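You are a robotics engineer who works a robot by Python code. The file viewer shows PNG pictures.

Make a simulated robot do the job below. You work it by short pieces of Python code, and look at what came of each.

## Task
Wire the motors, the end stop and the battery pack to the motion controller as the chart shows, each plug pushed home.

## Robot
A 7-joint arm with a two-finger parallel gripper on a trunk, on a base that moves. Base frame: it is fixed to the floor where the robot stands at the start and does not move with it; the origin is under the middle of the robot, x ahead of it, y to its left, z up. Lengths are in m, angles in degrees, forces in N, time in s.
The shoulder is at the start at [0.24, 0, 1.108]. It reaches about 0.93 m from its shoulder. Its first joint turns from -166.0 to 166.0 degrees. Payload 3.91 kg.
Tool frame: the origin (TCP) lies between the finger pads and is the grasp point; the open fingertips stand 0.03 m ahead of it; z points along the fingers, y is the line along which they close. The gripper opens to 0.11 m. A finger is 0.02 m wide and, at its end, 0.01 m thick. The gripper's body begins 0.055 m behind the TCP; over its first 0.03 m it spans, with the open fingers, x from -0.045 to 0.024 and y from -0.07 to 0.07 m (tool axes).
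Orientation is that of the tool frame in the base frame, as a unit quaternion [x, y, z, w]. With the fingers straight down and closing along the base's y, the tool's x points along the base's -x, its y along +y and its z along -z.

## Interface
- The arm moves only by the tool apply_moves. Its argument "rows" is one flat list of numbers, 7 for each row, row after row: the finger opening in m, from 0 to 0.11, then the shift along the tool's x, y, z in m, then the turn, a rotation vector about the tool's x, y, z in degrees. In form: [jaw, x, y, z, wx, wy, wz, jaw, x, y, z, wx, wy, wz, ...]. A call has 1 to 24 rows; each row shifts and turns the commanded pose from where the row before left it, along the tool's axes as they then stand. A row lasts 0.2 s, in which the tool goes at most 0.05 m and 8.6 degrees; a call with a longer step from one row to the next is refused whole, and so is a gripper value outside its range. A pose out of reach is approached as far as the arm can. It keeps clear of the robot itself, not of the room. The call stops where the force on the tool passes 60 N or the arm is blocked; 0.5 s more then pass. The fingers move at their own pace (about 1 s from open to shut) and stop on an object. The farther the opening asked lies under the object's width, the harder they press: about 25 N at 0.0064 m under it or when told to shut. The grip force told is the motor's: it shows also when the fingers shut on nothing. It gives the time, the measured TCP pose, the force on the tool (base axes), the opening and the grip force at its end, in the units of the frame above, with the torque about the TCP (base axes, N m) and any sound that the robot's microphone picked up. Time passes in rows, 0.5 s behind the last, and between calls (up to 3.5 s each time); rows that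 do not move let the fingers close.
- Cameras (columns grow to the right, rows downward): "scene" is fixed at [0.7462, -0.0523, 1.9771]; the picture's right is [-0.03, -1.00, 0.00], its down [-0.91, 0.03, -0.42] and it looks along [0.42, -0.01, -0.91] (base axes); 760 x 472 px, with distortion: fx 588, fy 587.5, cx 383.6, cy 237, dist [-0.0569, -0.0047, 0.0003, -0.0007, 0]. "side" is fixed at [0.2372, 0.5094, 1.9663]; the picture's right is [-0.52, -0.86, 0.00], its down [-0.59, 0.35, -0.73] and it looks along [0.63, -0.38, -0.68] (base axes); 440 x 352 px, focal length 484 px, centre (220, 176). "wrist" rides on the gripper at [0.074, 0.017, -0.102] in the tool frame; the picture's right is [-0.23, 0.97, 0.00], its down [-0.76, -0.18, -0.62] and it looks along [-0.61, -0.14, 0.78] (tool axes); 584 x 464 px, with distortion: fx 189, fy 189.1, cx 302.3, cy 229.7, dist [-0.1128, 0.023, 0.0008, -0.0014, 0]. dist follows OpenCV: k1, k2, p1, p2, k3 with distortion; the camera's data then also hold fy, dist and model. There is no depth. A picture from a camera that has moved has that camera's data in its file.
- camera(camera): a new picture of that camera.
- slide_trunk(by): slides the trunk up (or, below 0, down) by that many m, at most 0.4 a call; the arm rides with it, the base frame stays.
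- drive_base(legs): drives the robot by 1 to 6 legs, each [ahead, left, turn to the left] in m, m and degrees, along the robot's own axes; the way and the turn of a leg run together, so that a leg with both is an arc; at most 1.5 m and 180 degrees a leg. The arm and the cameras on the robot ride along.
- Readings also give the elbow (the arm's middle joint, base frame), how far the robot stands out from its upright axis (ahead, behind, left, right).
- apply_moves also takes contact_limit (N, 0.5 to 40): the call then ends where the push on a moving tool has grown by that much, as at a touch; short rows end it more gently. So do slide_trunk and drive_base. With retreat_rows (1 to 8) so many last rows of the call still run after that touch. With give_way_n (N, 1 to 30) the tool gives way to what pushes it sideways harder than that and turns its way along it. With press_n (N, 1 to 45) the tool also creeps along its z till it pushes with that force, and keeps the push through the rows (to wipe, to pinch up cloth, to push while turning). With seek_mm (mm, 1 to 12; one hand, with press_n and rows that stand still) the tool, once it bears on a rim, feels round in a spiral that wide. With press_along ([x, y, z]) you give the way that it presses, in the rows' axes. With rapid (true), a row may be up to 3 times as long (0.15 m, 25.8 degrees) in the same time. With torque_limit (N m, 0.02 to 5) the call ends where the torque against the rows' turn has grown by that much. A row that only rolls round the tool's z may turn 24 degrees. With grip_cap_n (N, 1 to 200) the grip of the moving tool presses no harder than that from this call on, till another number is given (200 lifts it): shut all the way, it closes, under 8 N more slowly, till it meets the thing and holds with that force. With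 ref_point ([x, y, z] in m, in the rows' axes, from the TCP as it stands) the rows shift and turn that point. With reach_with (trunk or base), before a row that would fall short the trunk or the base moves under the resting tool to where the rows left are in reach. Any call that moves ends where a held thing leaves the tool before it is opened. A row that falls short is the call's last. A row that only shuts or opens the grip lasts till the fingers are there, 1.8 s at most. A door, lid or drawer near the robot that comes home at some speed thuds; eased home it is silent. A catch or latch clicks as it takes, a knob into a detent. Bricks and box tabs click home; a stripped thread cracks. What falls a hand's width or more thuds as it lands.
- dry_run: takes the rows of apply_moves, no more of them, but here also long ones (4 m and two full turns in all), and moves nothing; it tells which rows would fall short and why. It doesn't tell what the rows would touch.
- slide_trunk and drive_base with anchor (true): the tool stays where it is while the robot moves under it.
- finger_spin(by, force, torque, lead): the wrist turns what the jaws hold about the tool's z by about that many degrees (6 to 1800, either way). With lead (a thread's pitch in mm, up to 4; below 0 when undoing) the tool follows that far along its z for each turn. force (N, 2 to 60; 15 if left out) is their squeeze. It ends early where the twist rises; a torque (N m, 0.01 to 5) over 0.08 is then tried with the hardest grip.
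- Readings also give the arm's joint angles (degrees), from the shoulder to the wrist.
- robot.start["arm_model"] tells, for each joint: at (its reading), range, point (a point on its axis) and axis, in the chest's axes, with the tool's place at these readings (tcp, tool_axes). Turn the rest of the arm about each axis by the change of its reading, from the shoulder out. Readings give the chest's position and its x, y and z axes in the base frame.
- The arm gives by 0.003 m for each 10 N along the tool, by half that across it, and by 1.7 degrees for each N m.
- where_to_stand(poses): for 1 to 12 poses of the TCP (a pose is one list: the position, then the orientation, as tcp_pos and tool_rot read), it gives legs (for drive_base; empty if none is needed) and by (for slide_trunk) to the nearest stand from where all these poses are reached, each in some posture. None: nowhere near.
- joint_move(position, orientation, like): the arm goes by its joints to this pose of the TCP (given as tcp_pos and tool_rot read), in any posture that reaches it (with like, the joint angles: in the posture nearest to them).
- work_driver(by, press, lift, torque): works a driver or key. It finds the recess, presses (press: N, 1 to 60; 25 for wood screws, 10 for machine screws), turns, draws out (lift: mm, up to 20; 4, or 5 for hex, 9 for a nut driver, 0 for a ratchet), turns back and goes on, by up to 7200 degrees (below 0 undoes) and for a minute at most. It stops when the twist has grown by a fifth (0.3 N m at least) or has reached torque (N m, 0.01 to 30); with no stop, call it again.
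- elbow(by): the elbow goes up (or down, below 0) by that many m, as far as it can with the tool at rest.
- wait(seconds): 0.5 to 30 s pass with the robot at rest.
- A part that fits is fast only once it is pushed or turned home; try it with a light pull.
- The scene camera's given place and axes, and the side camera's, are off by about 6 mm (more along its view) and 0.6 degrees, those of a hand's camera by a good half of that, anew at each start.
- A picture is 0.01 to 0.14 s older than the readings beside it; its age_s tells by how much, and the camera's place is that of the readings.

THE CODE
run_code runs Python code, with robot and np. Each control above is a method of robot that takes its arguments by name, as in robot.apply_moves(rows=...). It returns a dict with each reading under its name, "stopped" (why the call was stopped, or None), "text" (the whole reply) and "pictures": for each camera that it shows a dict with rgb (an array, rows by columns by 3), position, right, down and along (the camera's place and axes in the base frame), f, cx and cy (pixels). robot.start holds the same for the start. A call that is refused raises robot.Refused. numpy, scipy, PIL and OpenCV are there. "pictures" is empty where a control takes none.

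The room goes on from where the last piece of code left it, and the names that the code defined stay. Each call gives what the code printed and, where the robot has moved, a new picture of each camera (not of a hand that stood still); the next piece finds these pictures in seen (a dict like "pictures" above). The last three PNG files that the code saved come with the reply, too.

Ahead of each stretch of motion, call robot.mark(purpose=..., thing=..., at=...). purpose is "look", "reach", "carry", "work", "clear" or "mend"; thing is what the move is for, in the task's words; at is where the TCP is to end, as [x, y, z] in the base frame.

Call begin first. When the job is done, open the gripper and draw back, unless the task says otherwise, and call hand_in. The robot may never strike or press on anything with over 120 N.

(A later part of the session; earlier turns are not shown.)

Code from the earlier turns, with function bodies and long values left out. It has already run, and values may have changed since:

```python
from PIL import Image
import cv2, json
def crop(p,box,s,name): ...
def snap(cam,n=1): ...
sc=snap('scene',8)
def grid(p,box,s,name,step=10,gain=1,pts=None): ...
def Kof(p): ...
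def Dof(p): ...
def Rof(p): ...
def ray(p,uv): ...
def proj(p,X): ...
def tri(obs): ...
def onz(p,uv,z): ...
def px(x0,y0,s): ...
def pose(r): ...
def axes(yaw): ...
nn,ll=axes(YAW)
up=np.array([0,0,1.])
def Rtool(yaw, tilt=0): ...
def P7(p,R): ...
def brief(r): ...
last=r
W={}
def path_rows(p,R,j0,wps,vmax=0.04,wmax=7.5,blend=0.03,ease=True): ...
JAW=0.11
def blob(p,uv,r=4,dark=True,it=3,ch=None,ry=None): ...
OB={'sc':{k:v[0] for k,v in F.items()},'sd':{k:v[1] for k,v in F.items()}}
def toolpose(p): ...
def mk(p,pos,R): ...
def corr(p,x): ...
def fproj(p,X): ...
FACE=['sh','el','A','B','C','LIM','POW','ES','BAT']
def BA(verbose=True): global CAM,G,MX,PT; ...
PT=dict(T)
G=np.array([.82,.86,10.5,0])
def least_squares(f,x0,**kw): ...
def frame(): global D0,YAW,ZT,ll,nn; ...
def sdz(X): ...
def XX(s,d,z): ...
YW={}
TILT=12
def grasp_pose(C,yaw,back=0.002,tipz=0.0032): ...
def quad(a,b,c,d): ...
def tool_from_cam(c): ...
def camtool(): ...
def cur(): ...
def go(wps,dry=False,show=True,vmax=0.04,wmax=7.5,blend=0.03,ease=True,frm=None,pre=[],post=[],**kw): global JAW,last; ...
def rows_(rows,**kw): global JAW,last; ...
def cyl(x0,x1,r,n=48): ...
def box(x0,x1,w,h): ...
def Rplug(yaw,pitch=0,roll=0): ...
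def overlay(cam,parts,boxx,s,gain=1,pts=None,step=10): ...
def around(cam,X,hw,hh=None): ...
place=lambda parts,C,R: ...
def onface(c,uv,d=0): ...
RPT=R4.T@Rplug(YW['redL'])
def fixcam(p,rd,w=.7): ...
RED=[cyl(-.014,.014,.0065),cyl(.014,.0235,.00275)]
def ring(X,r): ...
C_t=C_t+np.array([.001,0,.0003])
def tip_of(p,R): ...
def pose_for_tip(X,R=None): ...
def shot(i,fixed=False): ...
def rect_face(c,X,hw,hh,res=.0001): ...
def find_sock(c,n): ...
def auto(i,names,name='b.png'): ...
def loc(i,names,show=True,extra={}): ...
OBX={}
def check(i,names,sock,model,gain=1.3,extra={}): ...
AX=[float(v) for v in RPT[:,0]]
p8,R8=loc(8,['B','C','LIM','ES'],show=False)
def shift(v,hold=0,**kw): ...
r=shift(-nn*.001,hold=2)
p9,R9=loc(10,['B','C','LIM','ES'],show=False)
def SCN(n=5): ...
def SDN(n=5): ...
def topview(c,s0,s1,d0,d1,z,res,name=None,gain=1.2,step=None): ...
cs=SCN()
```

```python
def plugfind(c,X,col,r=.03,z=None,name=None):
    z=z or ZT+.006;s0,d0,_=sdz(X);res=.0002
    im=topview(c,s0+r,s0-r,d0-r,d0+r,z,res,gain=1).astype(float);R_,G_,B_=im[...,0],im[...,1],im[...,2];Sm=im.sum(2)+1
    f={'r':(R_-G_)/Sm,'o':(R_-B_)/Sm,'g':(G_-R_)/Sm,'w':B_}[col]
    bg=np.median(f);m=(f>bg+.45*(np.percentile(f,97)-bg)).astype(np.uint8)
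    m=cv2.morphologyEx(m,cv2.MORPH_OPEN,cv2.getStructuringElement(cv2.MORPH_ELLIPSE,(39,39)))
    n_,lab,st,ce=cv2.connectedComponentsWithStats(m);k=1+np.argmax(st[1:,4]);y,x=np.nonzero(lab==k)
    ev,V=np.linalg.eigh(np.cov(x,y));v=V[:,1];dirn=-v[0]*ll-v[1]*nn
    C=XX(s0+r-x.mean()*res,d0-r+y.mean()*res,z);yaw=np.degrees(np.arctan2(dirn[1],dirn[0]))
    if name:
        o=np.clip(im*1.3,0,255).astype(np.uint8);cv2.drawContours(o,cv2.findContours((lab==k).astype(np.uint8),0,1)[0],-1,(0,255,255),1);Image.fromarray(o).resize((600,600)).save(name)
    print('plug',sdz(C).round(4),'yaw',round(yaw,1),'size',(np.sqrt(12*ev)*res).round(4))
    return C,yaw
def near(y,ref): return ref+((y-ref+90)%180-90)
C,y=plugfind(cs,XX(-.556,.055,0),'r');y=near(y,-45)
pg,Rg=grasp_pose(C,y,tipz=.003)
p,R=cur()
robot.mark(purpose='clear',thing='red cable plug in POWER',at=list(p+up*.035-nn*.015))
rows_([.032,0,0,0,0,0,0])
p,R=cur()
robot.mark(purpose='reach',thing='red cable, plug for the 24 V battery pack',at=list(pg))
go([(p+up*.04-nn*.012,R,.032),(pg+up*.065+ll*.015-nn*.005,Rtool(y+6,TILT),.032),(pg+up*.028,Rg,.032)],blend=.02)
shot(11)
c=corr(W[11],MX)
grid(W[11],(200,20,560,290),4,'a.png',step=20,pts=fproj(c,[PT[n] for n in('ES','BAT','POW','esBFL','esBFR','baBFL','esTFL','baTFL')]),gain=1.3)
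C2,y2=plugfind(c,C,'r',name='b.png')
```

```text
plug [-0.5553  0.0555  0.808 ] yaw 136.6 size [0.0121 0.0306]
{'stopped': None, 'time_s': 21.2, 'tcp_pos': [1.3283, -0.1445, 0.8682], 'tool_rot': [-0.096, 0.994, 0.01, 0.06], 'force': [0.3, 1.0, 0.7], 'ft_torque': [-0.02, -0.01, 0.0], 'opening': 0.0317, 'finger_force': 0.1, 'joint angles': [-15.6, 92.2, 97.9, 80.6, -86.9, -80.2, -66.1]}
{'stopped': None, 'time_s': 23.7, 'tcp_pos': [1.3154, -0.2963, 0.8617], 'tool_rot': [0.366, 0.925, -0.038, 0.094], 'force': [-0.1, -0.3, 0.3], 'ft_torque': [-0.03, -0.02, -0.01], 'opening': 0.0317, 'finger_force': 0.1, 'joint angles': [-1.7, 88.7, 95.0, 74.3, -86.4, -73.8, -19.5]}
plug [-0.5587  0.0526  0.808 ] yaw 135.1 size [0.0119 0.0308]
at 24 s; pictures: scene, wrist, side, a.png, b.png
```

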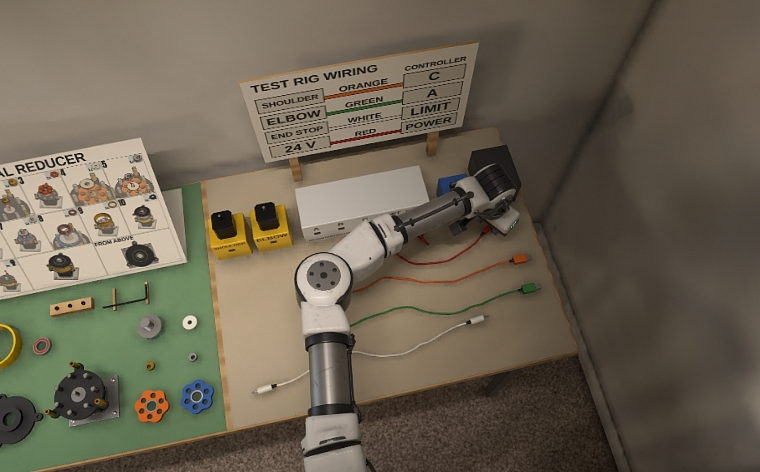

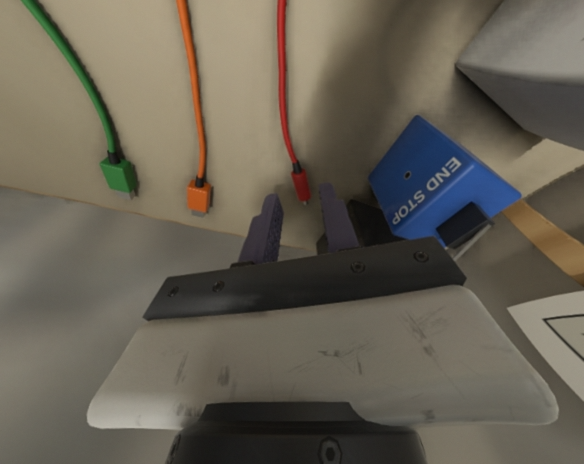

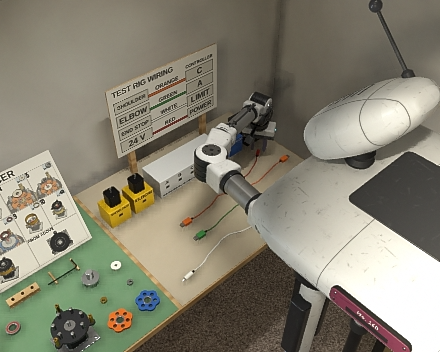

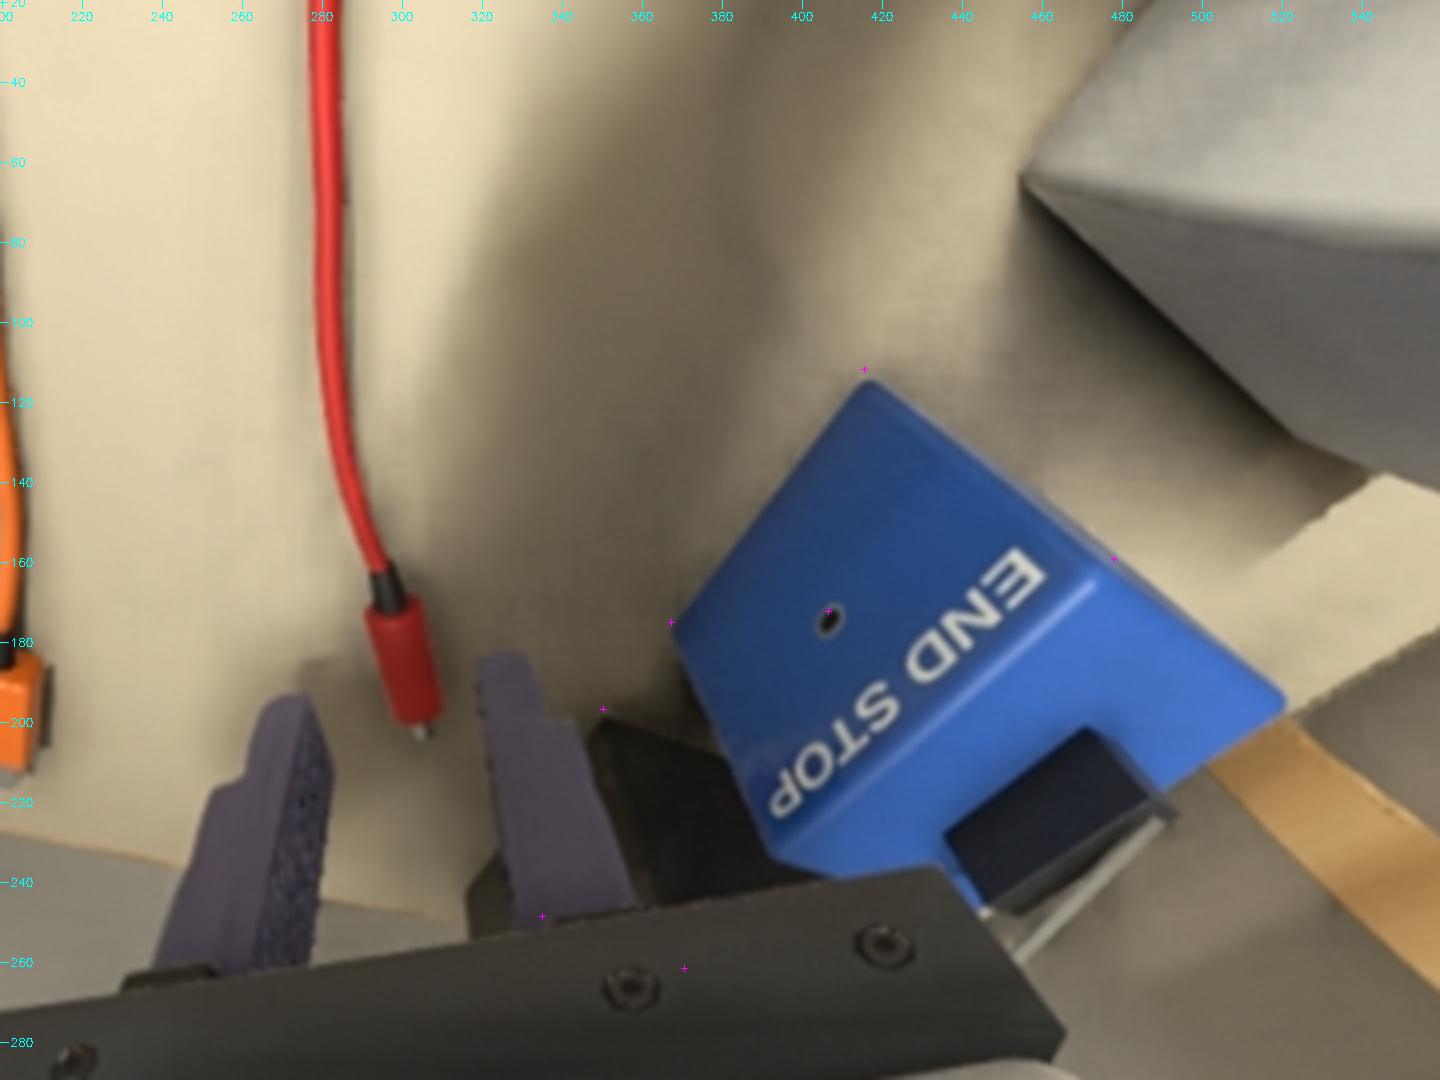

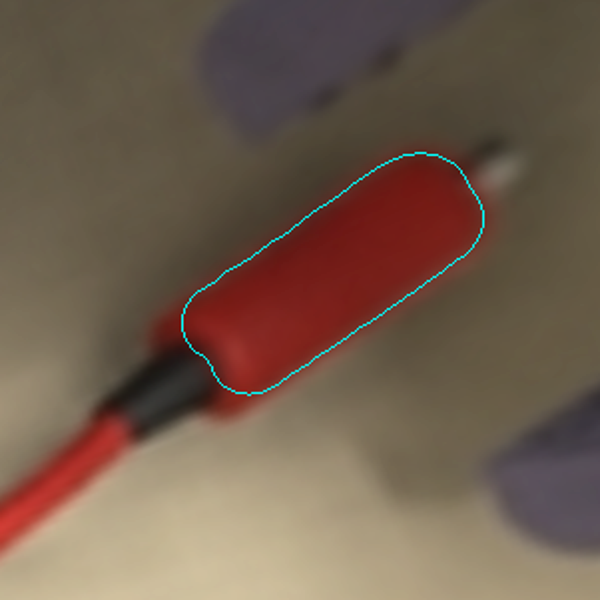

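```python
e=px(200,20,4)
OB[11]={'ES':find_sock(c,'ES')[0],'esBFL':e(867,374),'esBFR':e(671,629),'baBFL':e(604,716),'esTFL':e(1108,566),'orR':(199.5,197.5)}
OB[11].pop('orR')
OB[7]=OBX[7];OB[10]=OBX[10]
BA(False);frame()
for n in FACE: print(n,PT[n].round(4),sdz(PT[n]).round(4))
cs=mk(cs,CAM['sc']['position'],Rof(CAM['sc']))
C,y=plugfind(cs,XX(-.556,.055,0),'r');y=near(y,-45)
C2,y2=plugfind(CAM[11],C,'r')
p11,R11=tool_from_cam(CAM[11]);print(p11,last['tcp_pos'])
C[2]=ZT+.0065
Image.fromarray(overlay(CAM[11],place(RED,C,Rplug(y)),around(CAM[11],C,30),14,gain=1.3)).save('a.png')
```

```text
cost 57.613258585969454 483 G [ 0.8023  0.8396 11.3552  0.0266] [0.0007 0.0006 0.1048 0.0005]
sc [-0.0002 -0.0024 -0.0031  0.0094  0.0007 -0.0079] sd [-0.0057  0.004  -0.0033 -0.0042  0.0016 -0.0011] 
wrist [ 0.0012  0.0006  0.0002 -0.0064  0.009  -0.0047] [0.0003 0.0004 0.0004 0.0023 0.0014 0.0012]
1 [ 0.0003 -0.0001  0.      0.0001  0.0003 -0.0002]
2 [ 0.0001 -0.0007 -0.0005  0.0015 -0.0001  0.0011]
3 [-0.0005 -0.0004 -0.001   0.0007  0.      0.0006]
4 [-0.0005  0.0001  0.0003 -0.001  -0.0006 -0.0005]
5 [ 0.0007  0.0003 -0.0006 -0.0004  0.0011 -0.0011]
6 [-0.0001  0.0003 -0.0001 -0.0002  0.      0.0007]
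11 [-0.0001 -0.0006  0.      0.0005 -0.0001 -0.0003]
7 [-0.0001 -0.0005 -0.0001  0.0004 -0.0001 -0.0007]
10 [ 0.0002  0.0003  0.0005 -0.0003 -0.0001  0.0005]
sc rms 0.28 []
sd rms 0.32 []
1 rms 0.3 []
2 rms 0.54 [('cTFL', np.float64(1.4))]
3 rms 0.33 []
4 rms 0.43 [('elBFL', np.float64(1.2))]
5 rms 0.26 []
6 rms 0.03 []
11 rms 0.13 []
7 rms 0.03 []
10 rms 0.05 []
sh [1.2679 0.2551 0.8399] [ 5.000e-04 -0.000e+00  8.399e-01]
el [1.2853 0.1672 0.8402] [-8.920e-02  3.000e-04  8.402e-01]
A [1.3041 0.0744 0.8397] [-1.838e-01  1.000e-04  8.397e-01]
B [1.3146 0.0222 0.8396] [-0.2371  0.      0.8396]
C [ 1.3252 -0.0299  0.8395] [-0.2903 -0.      0.8395]
LIM [ 1.3362 -0.0851  0.8396] [-0.3465  0.      0.8396]
POW [ 1.3472 -0.1398  0.8396] [-0.4023  0.      0.8396]
ES [ 1.3662 -0.2353  0.8396] [-4.997e-01  2.000e-04  8.396e-01]
BAT [ 1.3847 -0.3321  0.8404] [-0.5982  0.0011  0.8404]
plug [-0.5573  0.0556  0.8083] yaw 136.7 size [0.0121 0.0306]
plug [-0.5591  0.0537  0.8083] yaw 135.0 size [0.0119 0.0308]
[ 1.31547038 -0.29608962  0.86135824] [1.3154, -0.2963, 0.8617]
at 24 s; pictures: a.png
```

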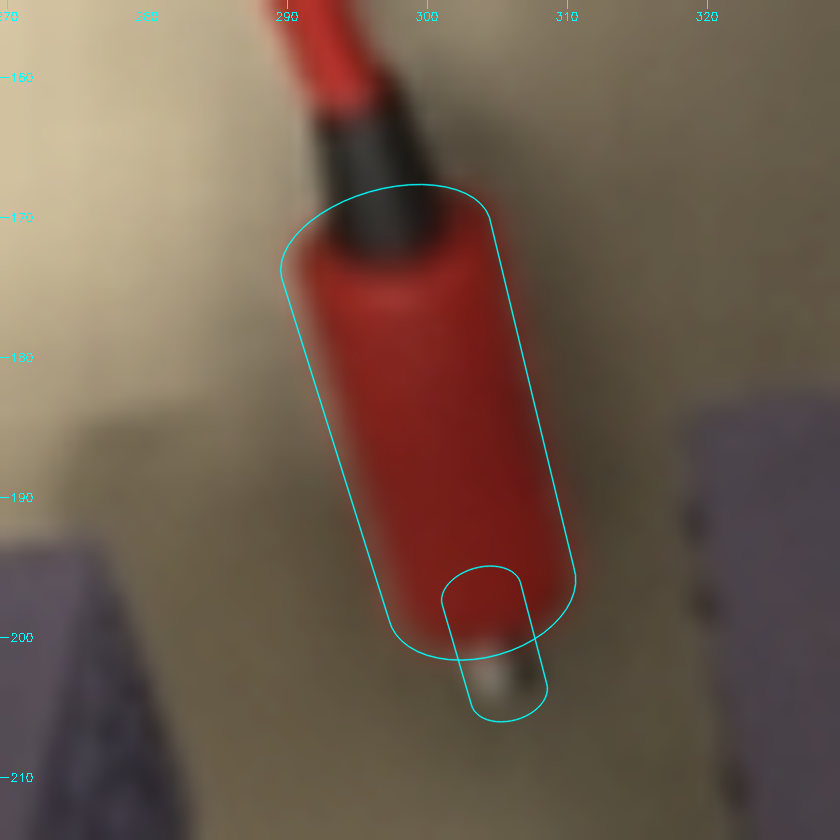

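```python
RED=[cyl(-.014,.014,.006),cyl(.014,.0235,.00275)]
y=-44.0;C=C+axes(y)[1]*.0005
pg,Rg=grasp_pose(C,y,tipz=.0028);print(pg)
go([(pg,Rg,.032)],frm=(p11,R11),vmax=.015,contact_limit=4)
if not last['stopped']: rows_([0,0,0,0,0,0,0])
p,R=loc(12,['ES'],show=False)
def held(p,R,C,h):
    global RPT,C_t
    a_=-R[:,0];yaw=np.degrees(np.arctan2(a_[1],a_[0]))
    RPT=R.T@Rplug(yaw); ax=RPT[:,0].copy();ax[1]=0;ax/=np.linalg.norm(ax);yv=np.array([0,1.,0]);RPT=np.c_[ax,yv,np.cross(ax,yv)]
    C_t=R.T@(np.r_[C[:2],ZT+h]-p);print('in hand',C_t.round(4),ax.round(3));C_t[1]=0
def showheld(i,p,R,model,gain=1.5):
    bx=(268,170,332,245)
    Image.fromarray(np.hstack([overlay(CAM[i],place(model,p+R@C_t,R@RPT),bx,11,gain=gain),grid(CAM[i],bx,11,None,gain=gain)])).save('a.png')
held(p,R,C,.0056);showheld(12,p,R,RED,2)
```

```text
[ 1.31761673 -0.29657313  0.83443911]
{'stopped': None, 'time_s': 25.2, 'tcp_pos': [1.3174, -0.2966, 0.8356], 'tool_rot': [0.373, 0.922, -0.041, 0.099], 'force': [1.0, 0.9, 0.8], 'ft_torque': [-0.03, -0.05, 0.02], 'opening': 0.0317, 'finger_force': 0.1, 'joint angles': [-1.3, 86.9, 96.8, 73.2, -85.2, -70.8, -18.4]}
{'stopped': None, 'time_s': 26.0, 'tcp_pos': [1.3171, -0.2968, 0.8354], 'tool_rot': [0.373, 0.921, -0.04, 0.101], 'force': [-0.1, 0.1, 0.3], 'ft_torque': [-0.01, 0.01, -0.01], 'opening': 0.0116, 'finger_force': 25.5, 'joint angles': [-1.4, 86.9, 96.9, 73.5, -84.9, -70.7, -18.6]}
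loc [-0.0002 -0.0004  0.0001  0.0001 -0.0001 -0.0001] res px 0.01
in hand [-0.0023  0.0003  0.0284] [-0.977  0.     0.215]
at 26 s; pictures: scene, wrist, side, a.png
```

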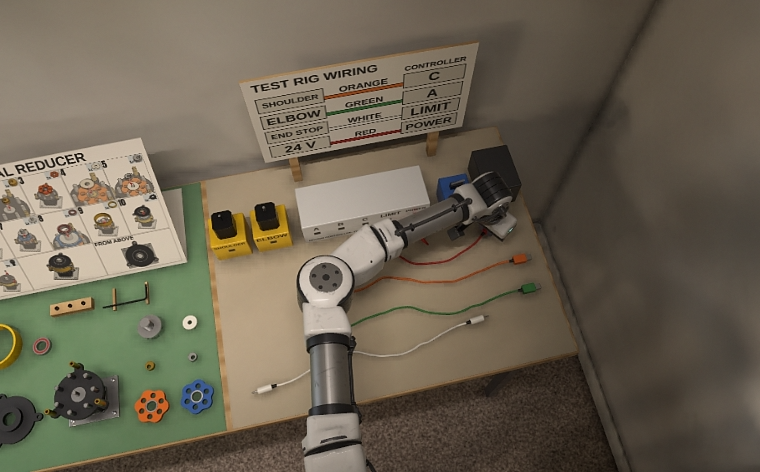

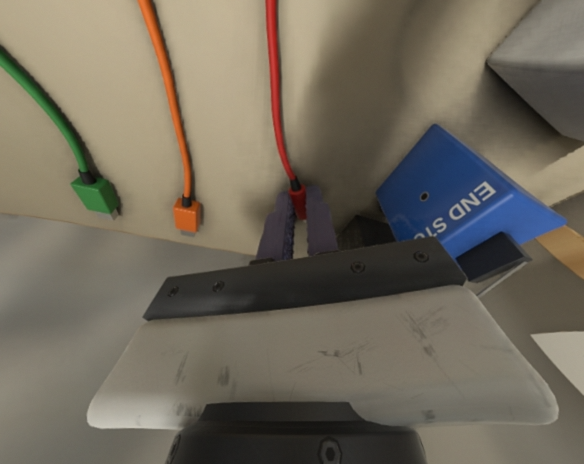

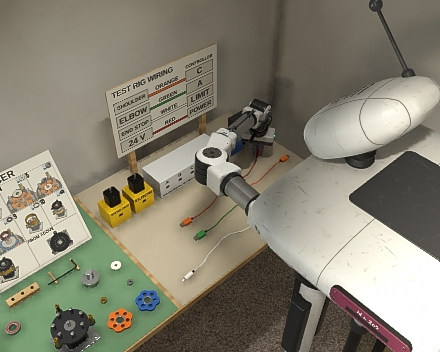

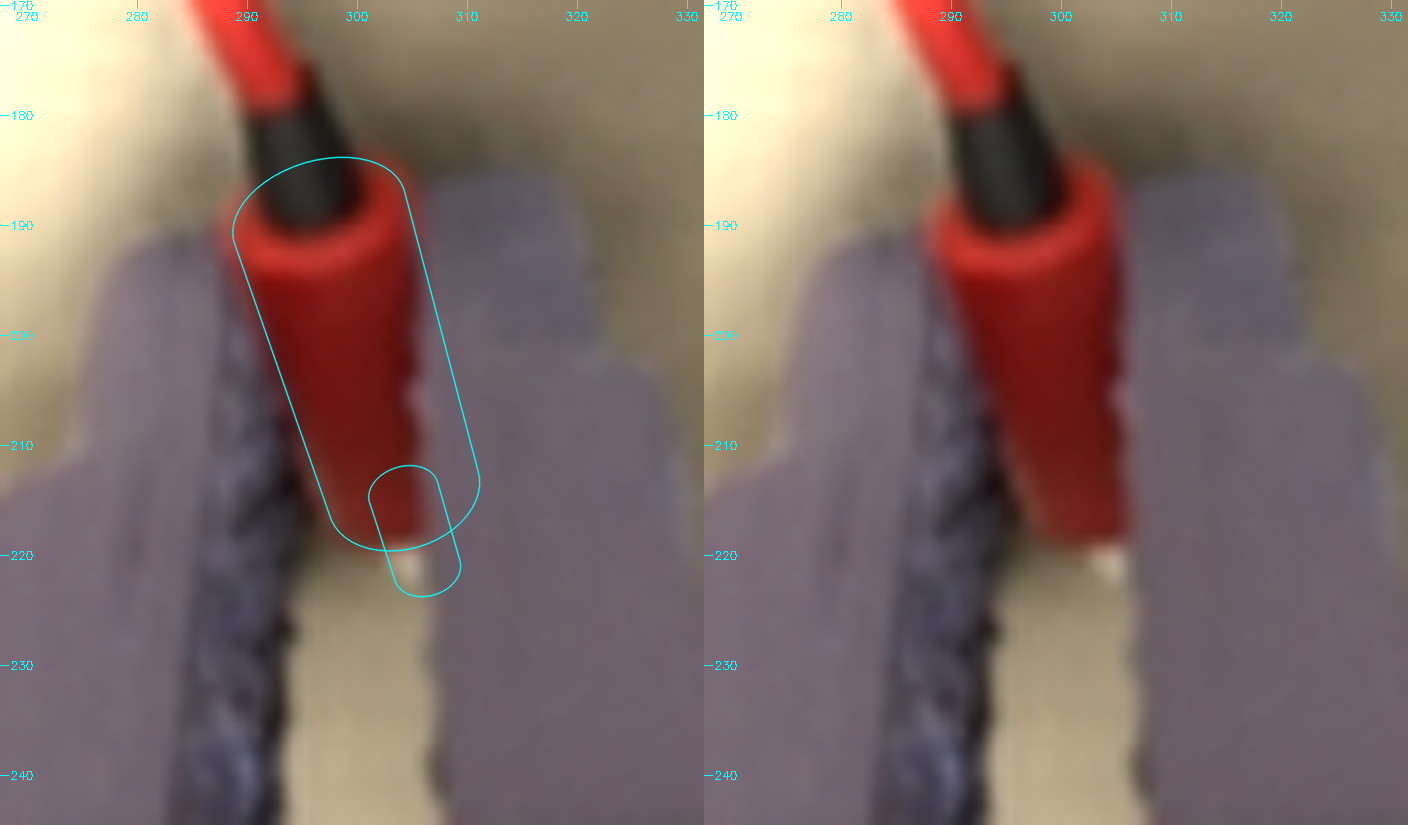

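```python
pt,Rt=pose_for_tip(XX(sdz(PT['BAT'])[0]+.006,.012,G[1]))
robot.mark(purpose='carry',thing='red cable plug to the 24 V battery pack',at=list(pt))
go([(p+up*.025,R,0),(pt,Rt,0)],frm=(p,R),vmax=.025,blend=.012)
p,R=check(13,['ES','LIM'],'BAT',RED,gain=3)
grid(CAM[13],(200,120,560,290),4,'c.png',step=20,pts=fproj(CAM[13],[PT[n] for n in('ES','BAT','POW','LIM','C','esBFL','esBFR','baBFL','esTFL','baTFL')]),gain=1.6);pass
```

```text
{'stopped': None, 'time_s': 28.6, 'tcp_pos': [1.3453, -0.3344, 0.8667], 'tool_rot': [-0.098, 0.989, 0.009, 0.108], 'force': [-0.1, -0.7, 0.1], 'ft_torque': [-0.03, -0.02, 0.02], 'opening': 0.0116, 'finger_force': 25.5, 'joint angles': [11.9, 90.1, 97.4, 57.9, -82.1, -79.6, -72.2]}
loc [-0.     -0.0008  0.      0.001  -0.0002  0.0053] res px 0.59
tip - socket (s,d,z) mm [ 6.02  7.76 -1.44] axis [-0.0024  1.      0.003 ]
at 29 s; pictures: scene, wrist, side, b.png, a.png, c.png
```

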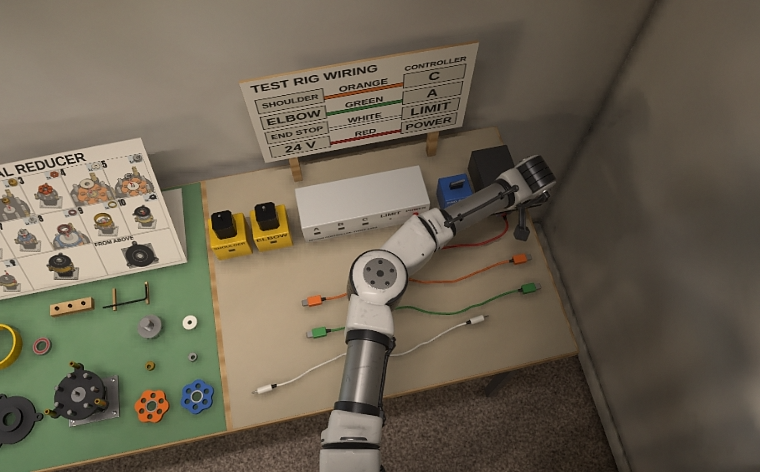

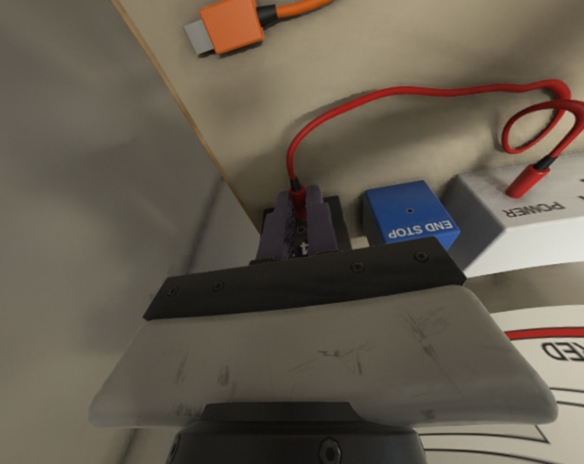

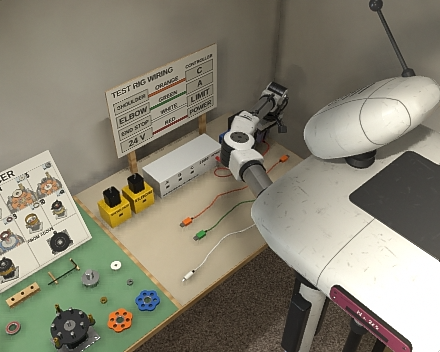

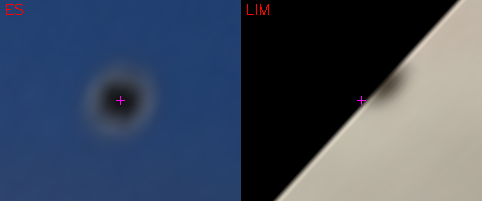

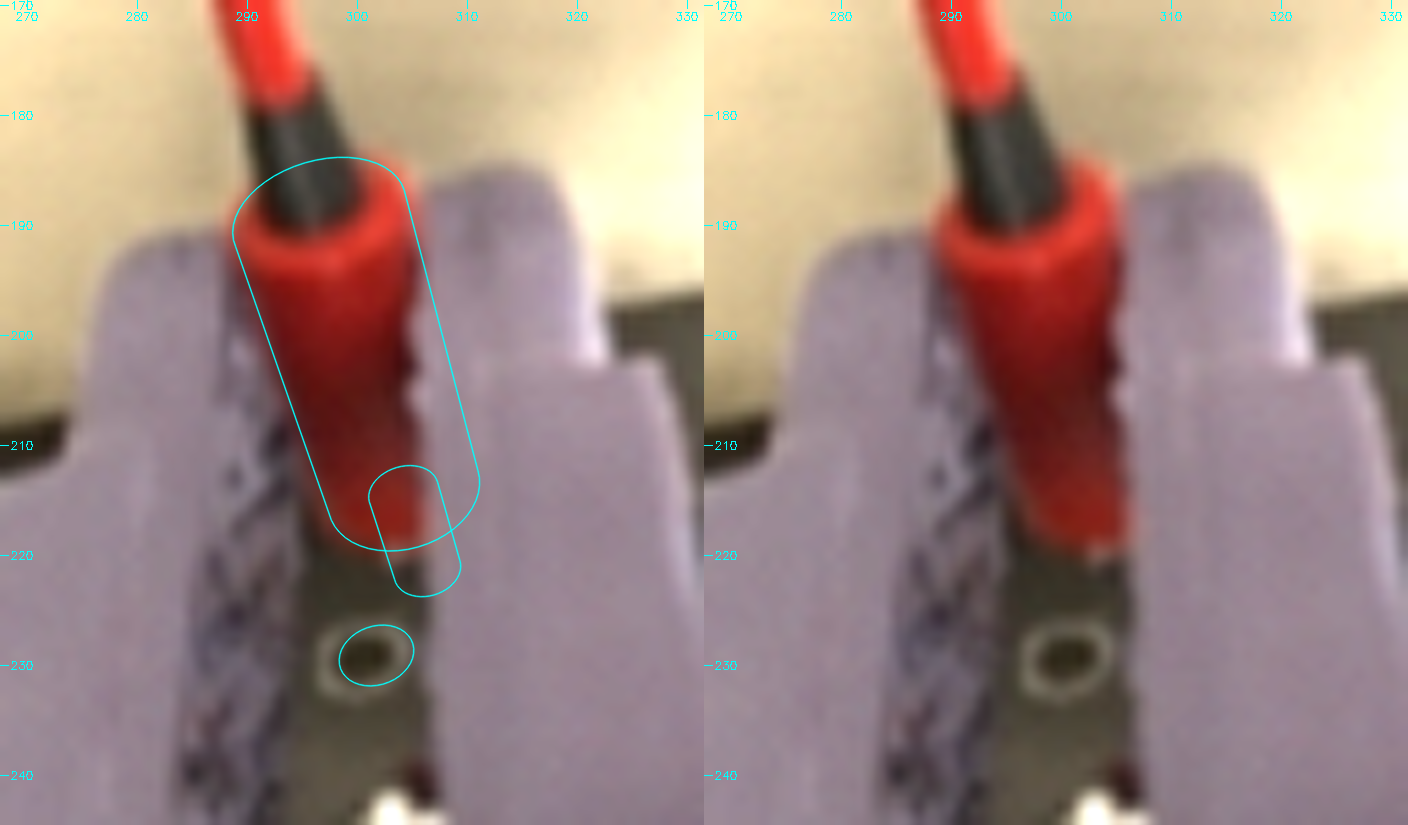

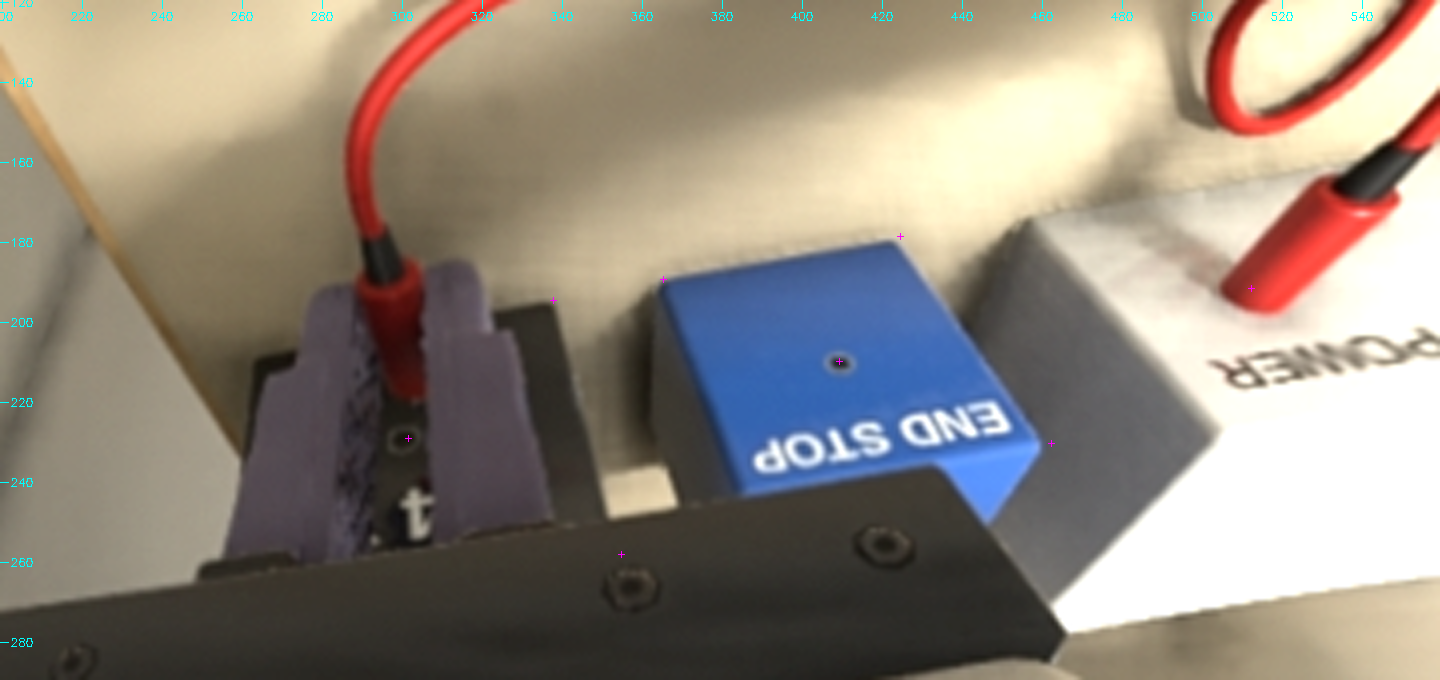

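```python
e=px(268,170,11)
OB[13]={'ES':OBX[13]['ES'],'BAT':e(1066-704,658)};OB[12]=OBX[12]
OB['sc'].pop('BAT',None)
import io,contextlib
def BAq():
    with contextlib.redirect_stdout(io.StringIO()) as f: BA(False)
    frame();t=f.getvalue().splitlines();print(t[0]);print(t[2]);print([x for x in t if 'rms' in x])
BAq()
p,R=tool_from_cam(CAM[13]);Xs=onface(CAM[13],OB[13]['BAT'],.0002);print(sdz(PT['BAT']),sdz(Xs),sdz(PT['ES']),sdz(tip_of(p,R)))
```

```text
cost 57.204448472729055 499 G [ 0.8023  0.8396 11.4179  0.0268] [0.0007 0.0006 0.0976 0.0004]
wrist [ 0.0012  0.0005  0.0001 -0.0066  0.0091 -0.0054] [0.0003 0.0004 0.0004 0.0022 0.0014 0.0011]
['sc rms 0.27 []', 'sd rms 0.32 []', '1 rms 0.3 []', "2 rms 0.54 [('cTFL', np.float64(1.4))]", '3 rms 0.33 []', "4 rms 0.43 [('elBFL', np.float64(1.2))]", '5 rms 0.23 []', '6 rms 0.03 []', '11 rms 0.13 []', '7 rms 0.03 []', '10 rms 0.05 []', '13 rms 0.05 []', '12 rms 0.02 []']
[-6.01168585e-01  4.37612889e-04  8.39952800e-01] [-6.01187627e-01  2.00000000e-04  8.39793394e-01] [-5.01157046e-01  3.61717526e-04  8.39718093e-01] [-0.59377546  0.00926817  0.83929079]
at 29 s; pictures: none, as the robot has not moved
```

```python
PT['BAT']=Xs
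pt,Rt=pose_for_tip(Xs-nn*.003)
robot.mark(purpose='carry',thing='red cable plug to the 24 V battery pack',at=list(pt))
go([(pt,Rt,0)],frm=(p,R),vmax=.008)
p,R=check(14,['ES'],'BAT',RED,gain=3)
```

```text
{'stopped': None, 'time_s': 29.6, 'tcp_pos': [1.3515, -0.341, 0.8671], 'tool_rot': [-0.098, 0.989, 0.01, 0.108], 'force': [0.1, 0.0, -0.5], 'ft_torque': [0.0, -0.01, -0.02], 'opening': 0.0116, 'finger_force': 24.6, 'joint angles': [14.1, 89.7, 97.0, 53.8, -82.2, -79.7, -70.1]}
loc [-0.0001 -0.0004 -0.      0.0001 -0.     -0.0001] res px 0.01
tip - socket (s,d,z) mm [-0.73  3.69 -0.02] axis [-0.0042  1.      0.0015]
at 30 s; pictures: scene, wrist, side, b.png, a.png
```

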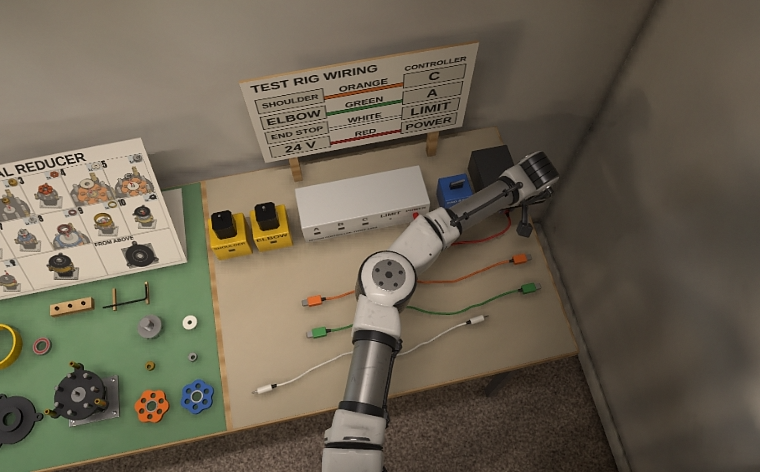

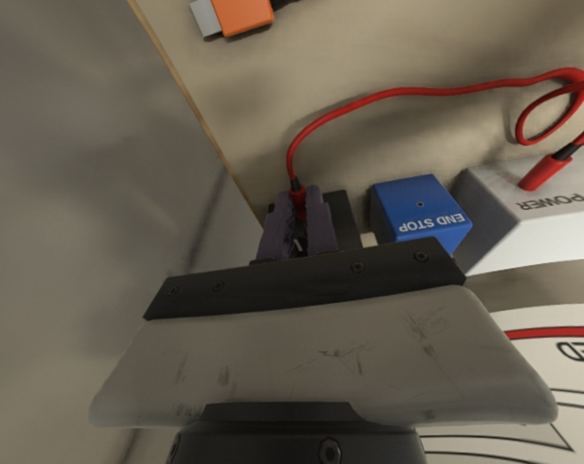

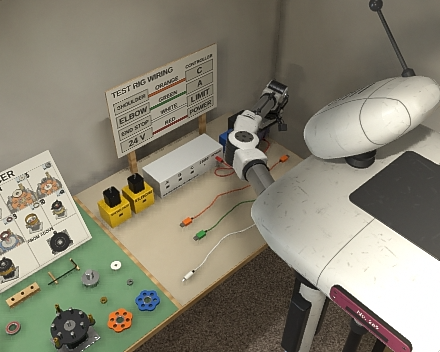

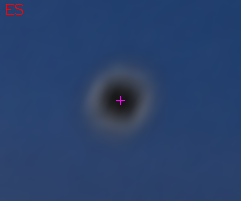

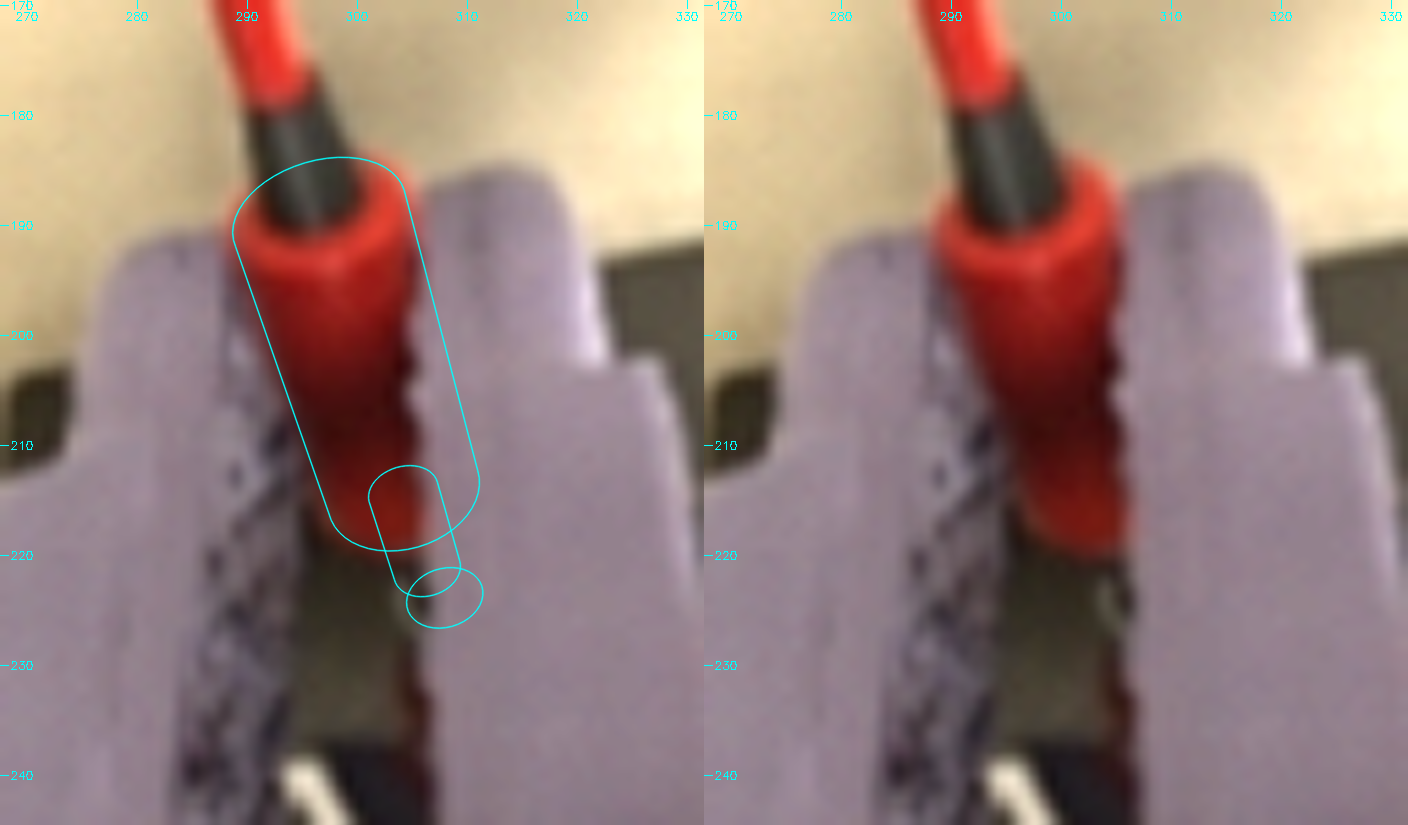

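```python
def push(p,R,sock,depth,over=.0045,lim=14,dz=0,ds=0,thing=''):
    X=PT[sock]+up*dz+ll*ds
    pt,_=pose_for_tip(X+nn*depth,R)
    robot.mark(purpose='work',thing=thing,at=list(pt))
    d0=(X-tip_of(p,R))@nn
    go([(pose_for_tip(X-nn*min(.002,d0*.6),R)[0],R,0),(pt+nn*over,R,0)],frm=(p,R),vmax=.0022,blend=0,ease=False,contact_limit=lim)
    print('heard',last.get('heard'))
push(p,R,'BAT',.0095,thing='red cable plug into the 24 V battery pack')
p,R=check(15,['ES'],'BAT',RED,gain=3)
```

```text
{'stopped': None, 'time_s': 31.7, 'tcp_pos': [1.3648, -0.3372, 0.8684], 'tool_rot': [-0.099, 0.99, 0.011, 0.101], 'force': [-9.5, 3.7, 0.1], 'ft_torque': [0.12, 0.22, 0.11], 'opening': 0.0116, 'finger_force': 24.5, 'joint angles': [16.1, 89.1, 96.1, 47.9, -82.7, -80.2, -66.2]}
heard snap
loc [-0.0006 -0.0004  0.0003  0.0001 -0.0003 -0.0001] res px 0.02
tip - socket (s,d,z) mm [ 0.12 -9.51  0.1 ] axis [-5.000e-04  9.999e-01 -1.160e-02]
at 32 s; pictures: scene, wrist, side, b.png, a.png
```

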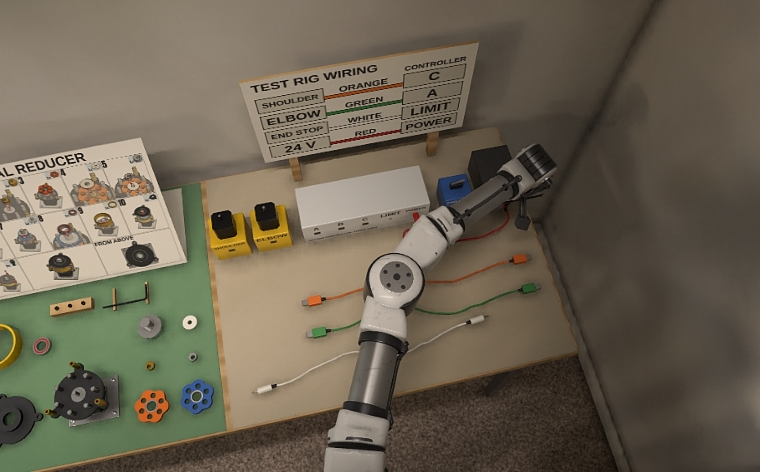

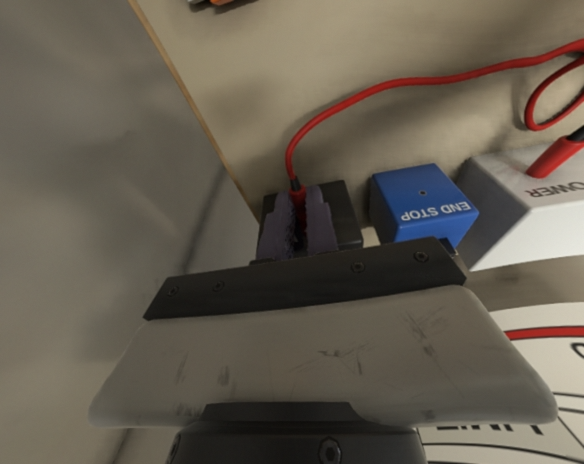

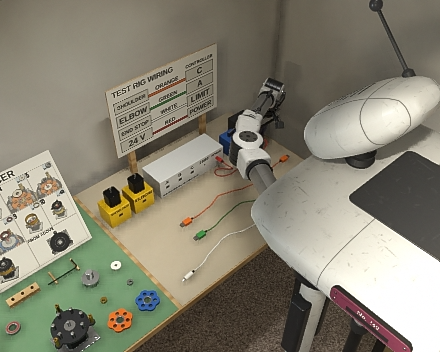

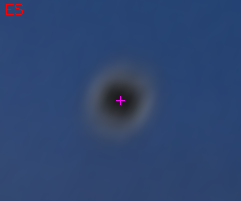

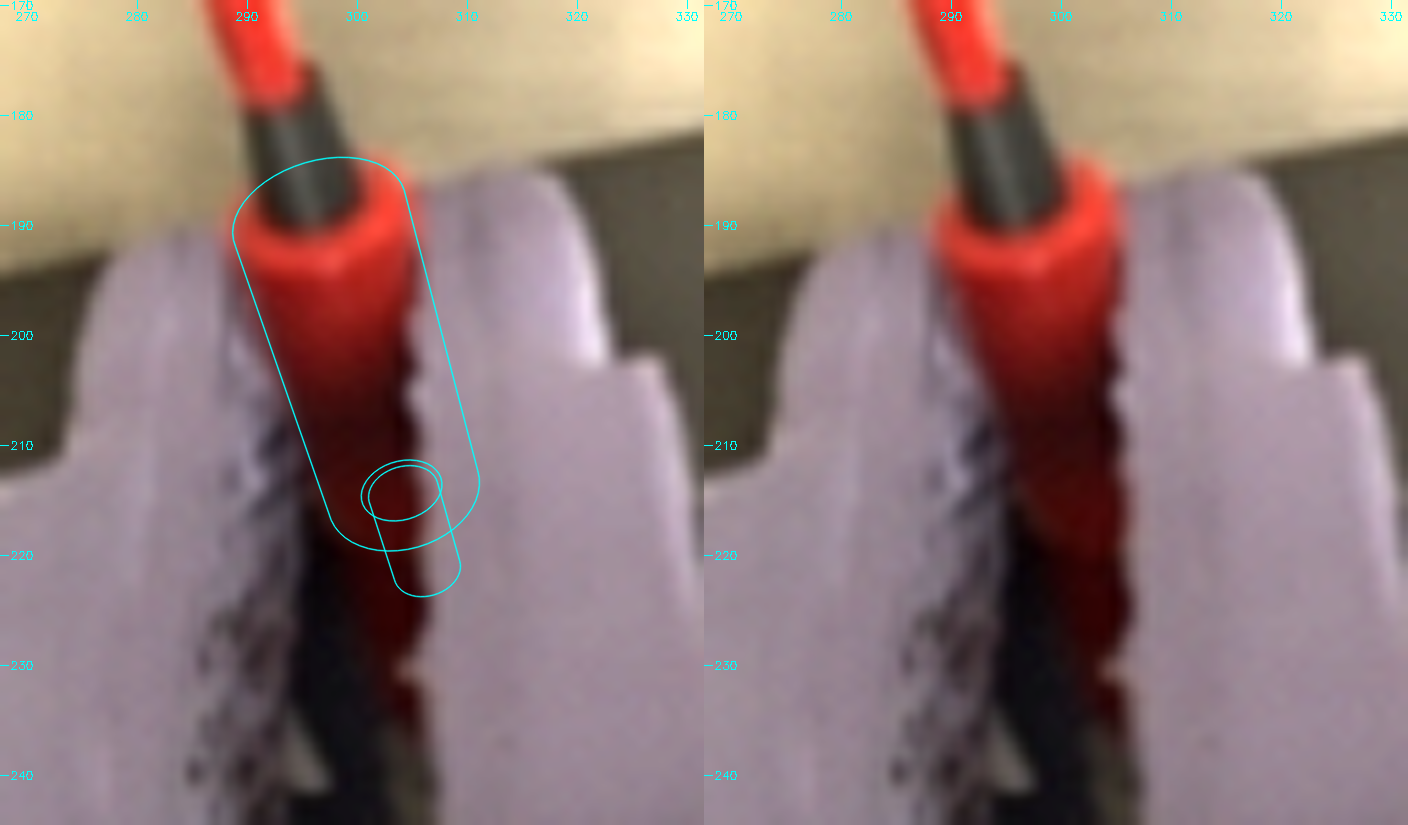

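```python
def pull(i,names,sock,back,thing):
    p,R=cur();robot.mark(purpose='work',thing='light pull on '+thing,at=list(p))
    r=shift(-nn*back,hold=2);f=np.array(r.get('mean force'));print('pull N',(f@nn).round(2),f,r.get('heard'))
    p,R=loc(i,names,show=False);print('tip - socket',((sdz(tip_of(p,R))-sdz(PT[sock]))*1000).round(2))
pull(16,['ES'],'BAT',.006,'the red plug in the battery pack')
cs=SCN()
C,y=plugfind(cs,PT['orR'],'o');y=near(y,-80)
USB=[box(-.014,.014,.019,.011),box(.014,.026,.012,.008)]
C[2]=ZT+.0055
C_,y_=plugfind(mk(sc,CAM['sc']['position'],Rof(CAM['sc'])),PT['orL'],'o');y_=near(y_,100);C_[2]=C[2]
ims=[overlay(CAM[k],place(USB,c_,Rplug(yy)),around(CAM[k],c_,48),7,gain=1.3) for k,c_,yy in((13,C,YW['orR']),(12,C,YW['orR']),(4,C_,YW['orL']),(2,C_,YW['orL']))]
Image.fromarray(np.vstack([np.hstack(ims[:2]),np.hstack(ims[2:])])).save('a.png')
```

```text
{'stopped': None, 'time_s': 32.4, 'tcp_pos': [1.3643, -0.337, 0.868], 'tool_rot': [-0.098, 0.989, 0.009, 0.11], 'force': [3.7, -0.4, 0.2], 'ft_torque': [-0.04, -0.08, -0.09], 'opening': 0.0116, 'finger_force': 24.8, 'joint angles': [15.1, 89.2, 96.2, 50.2, -81.8, -79.5, -67.5]}
pull N 4.1 [ 4.24 -0.3  -0.17] None
loc [-0.0007 -0.0006  0.0004  0.0002 -0.0003 -0.0002] res px 0.03
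tip - socket [-0.18 -9.03  0.7 ]
plug [-0.6037  0.1428  0.8083] yaw 105.5 size [0.0208 0.0304]
plug [-0.1527  0.1393  0.8083] yaw 100.9 size [0.021  0.0289]
at 32 s; pictures: scene, wrist, side, a.png
```

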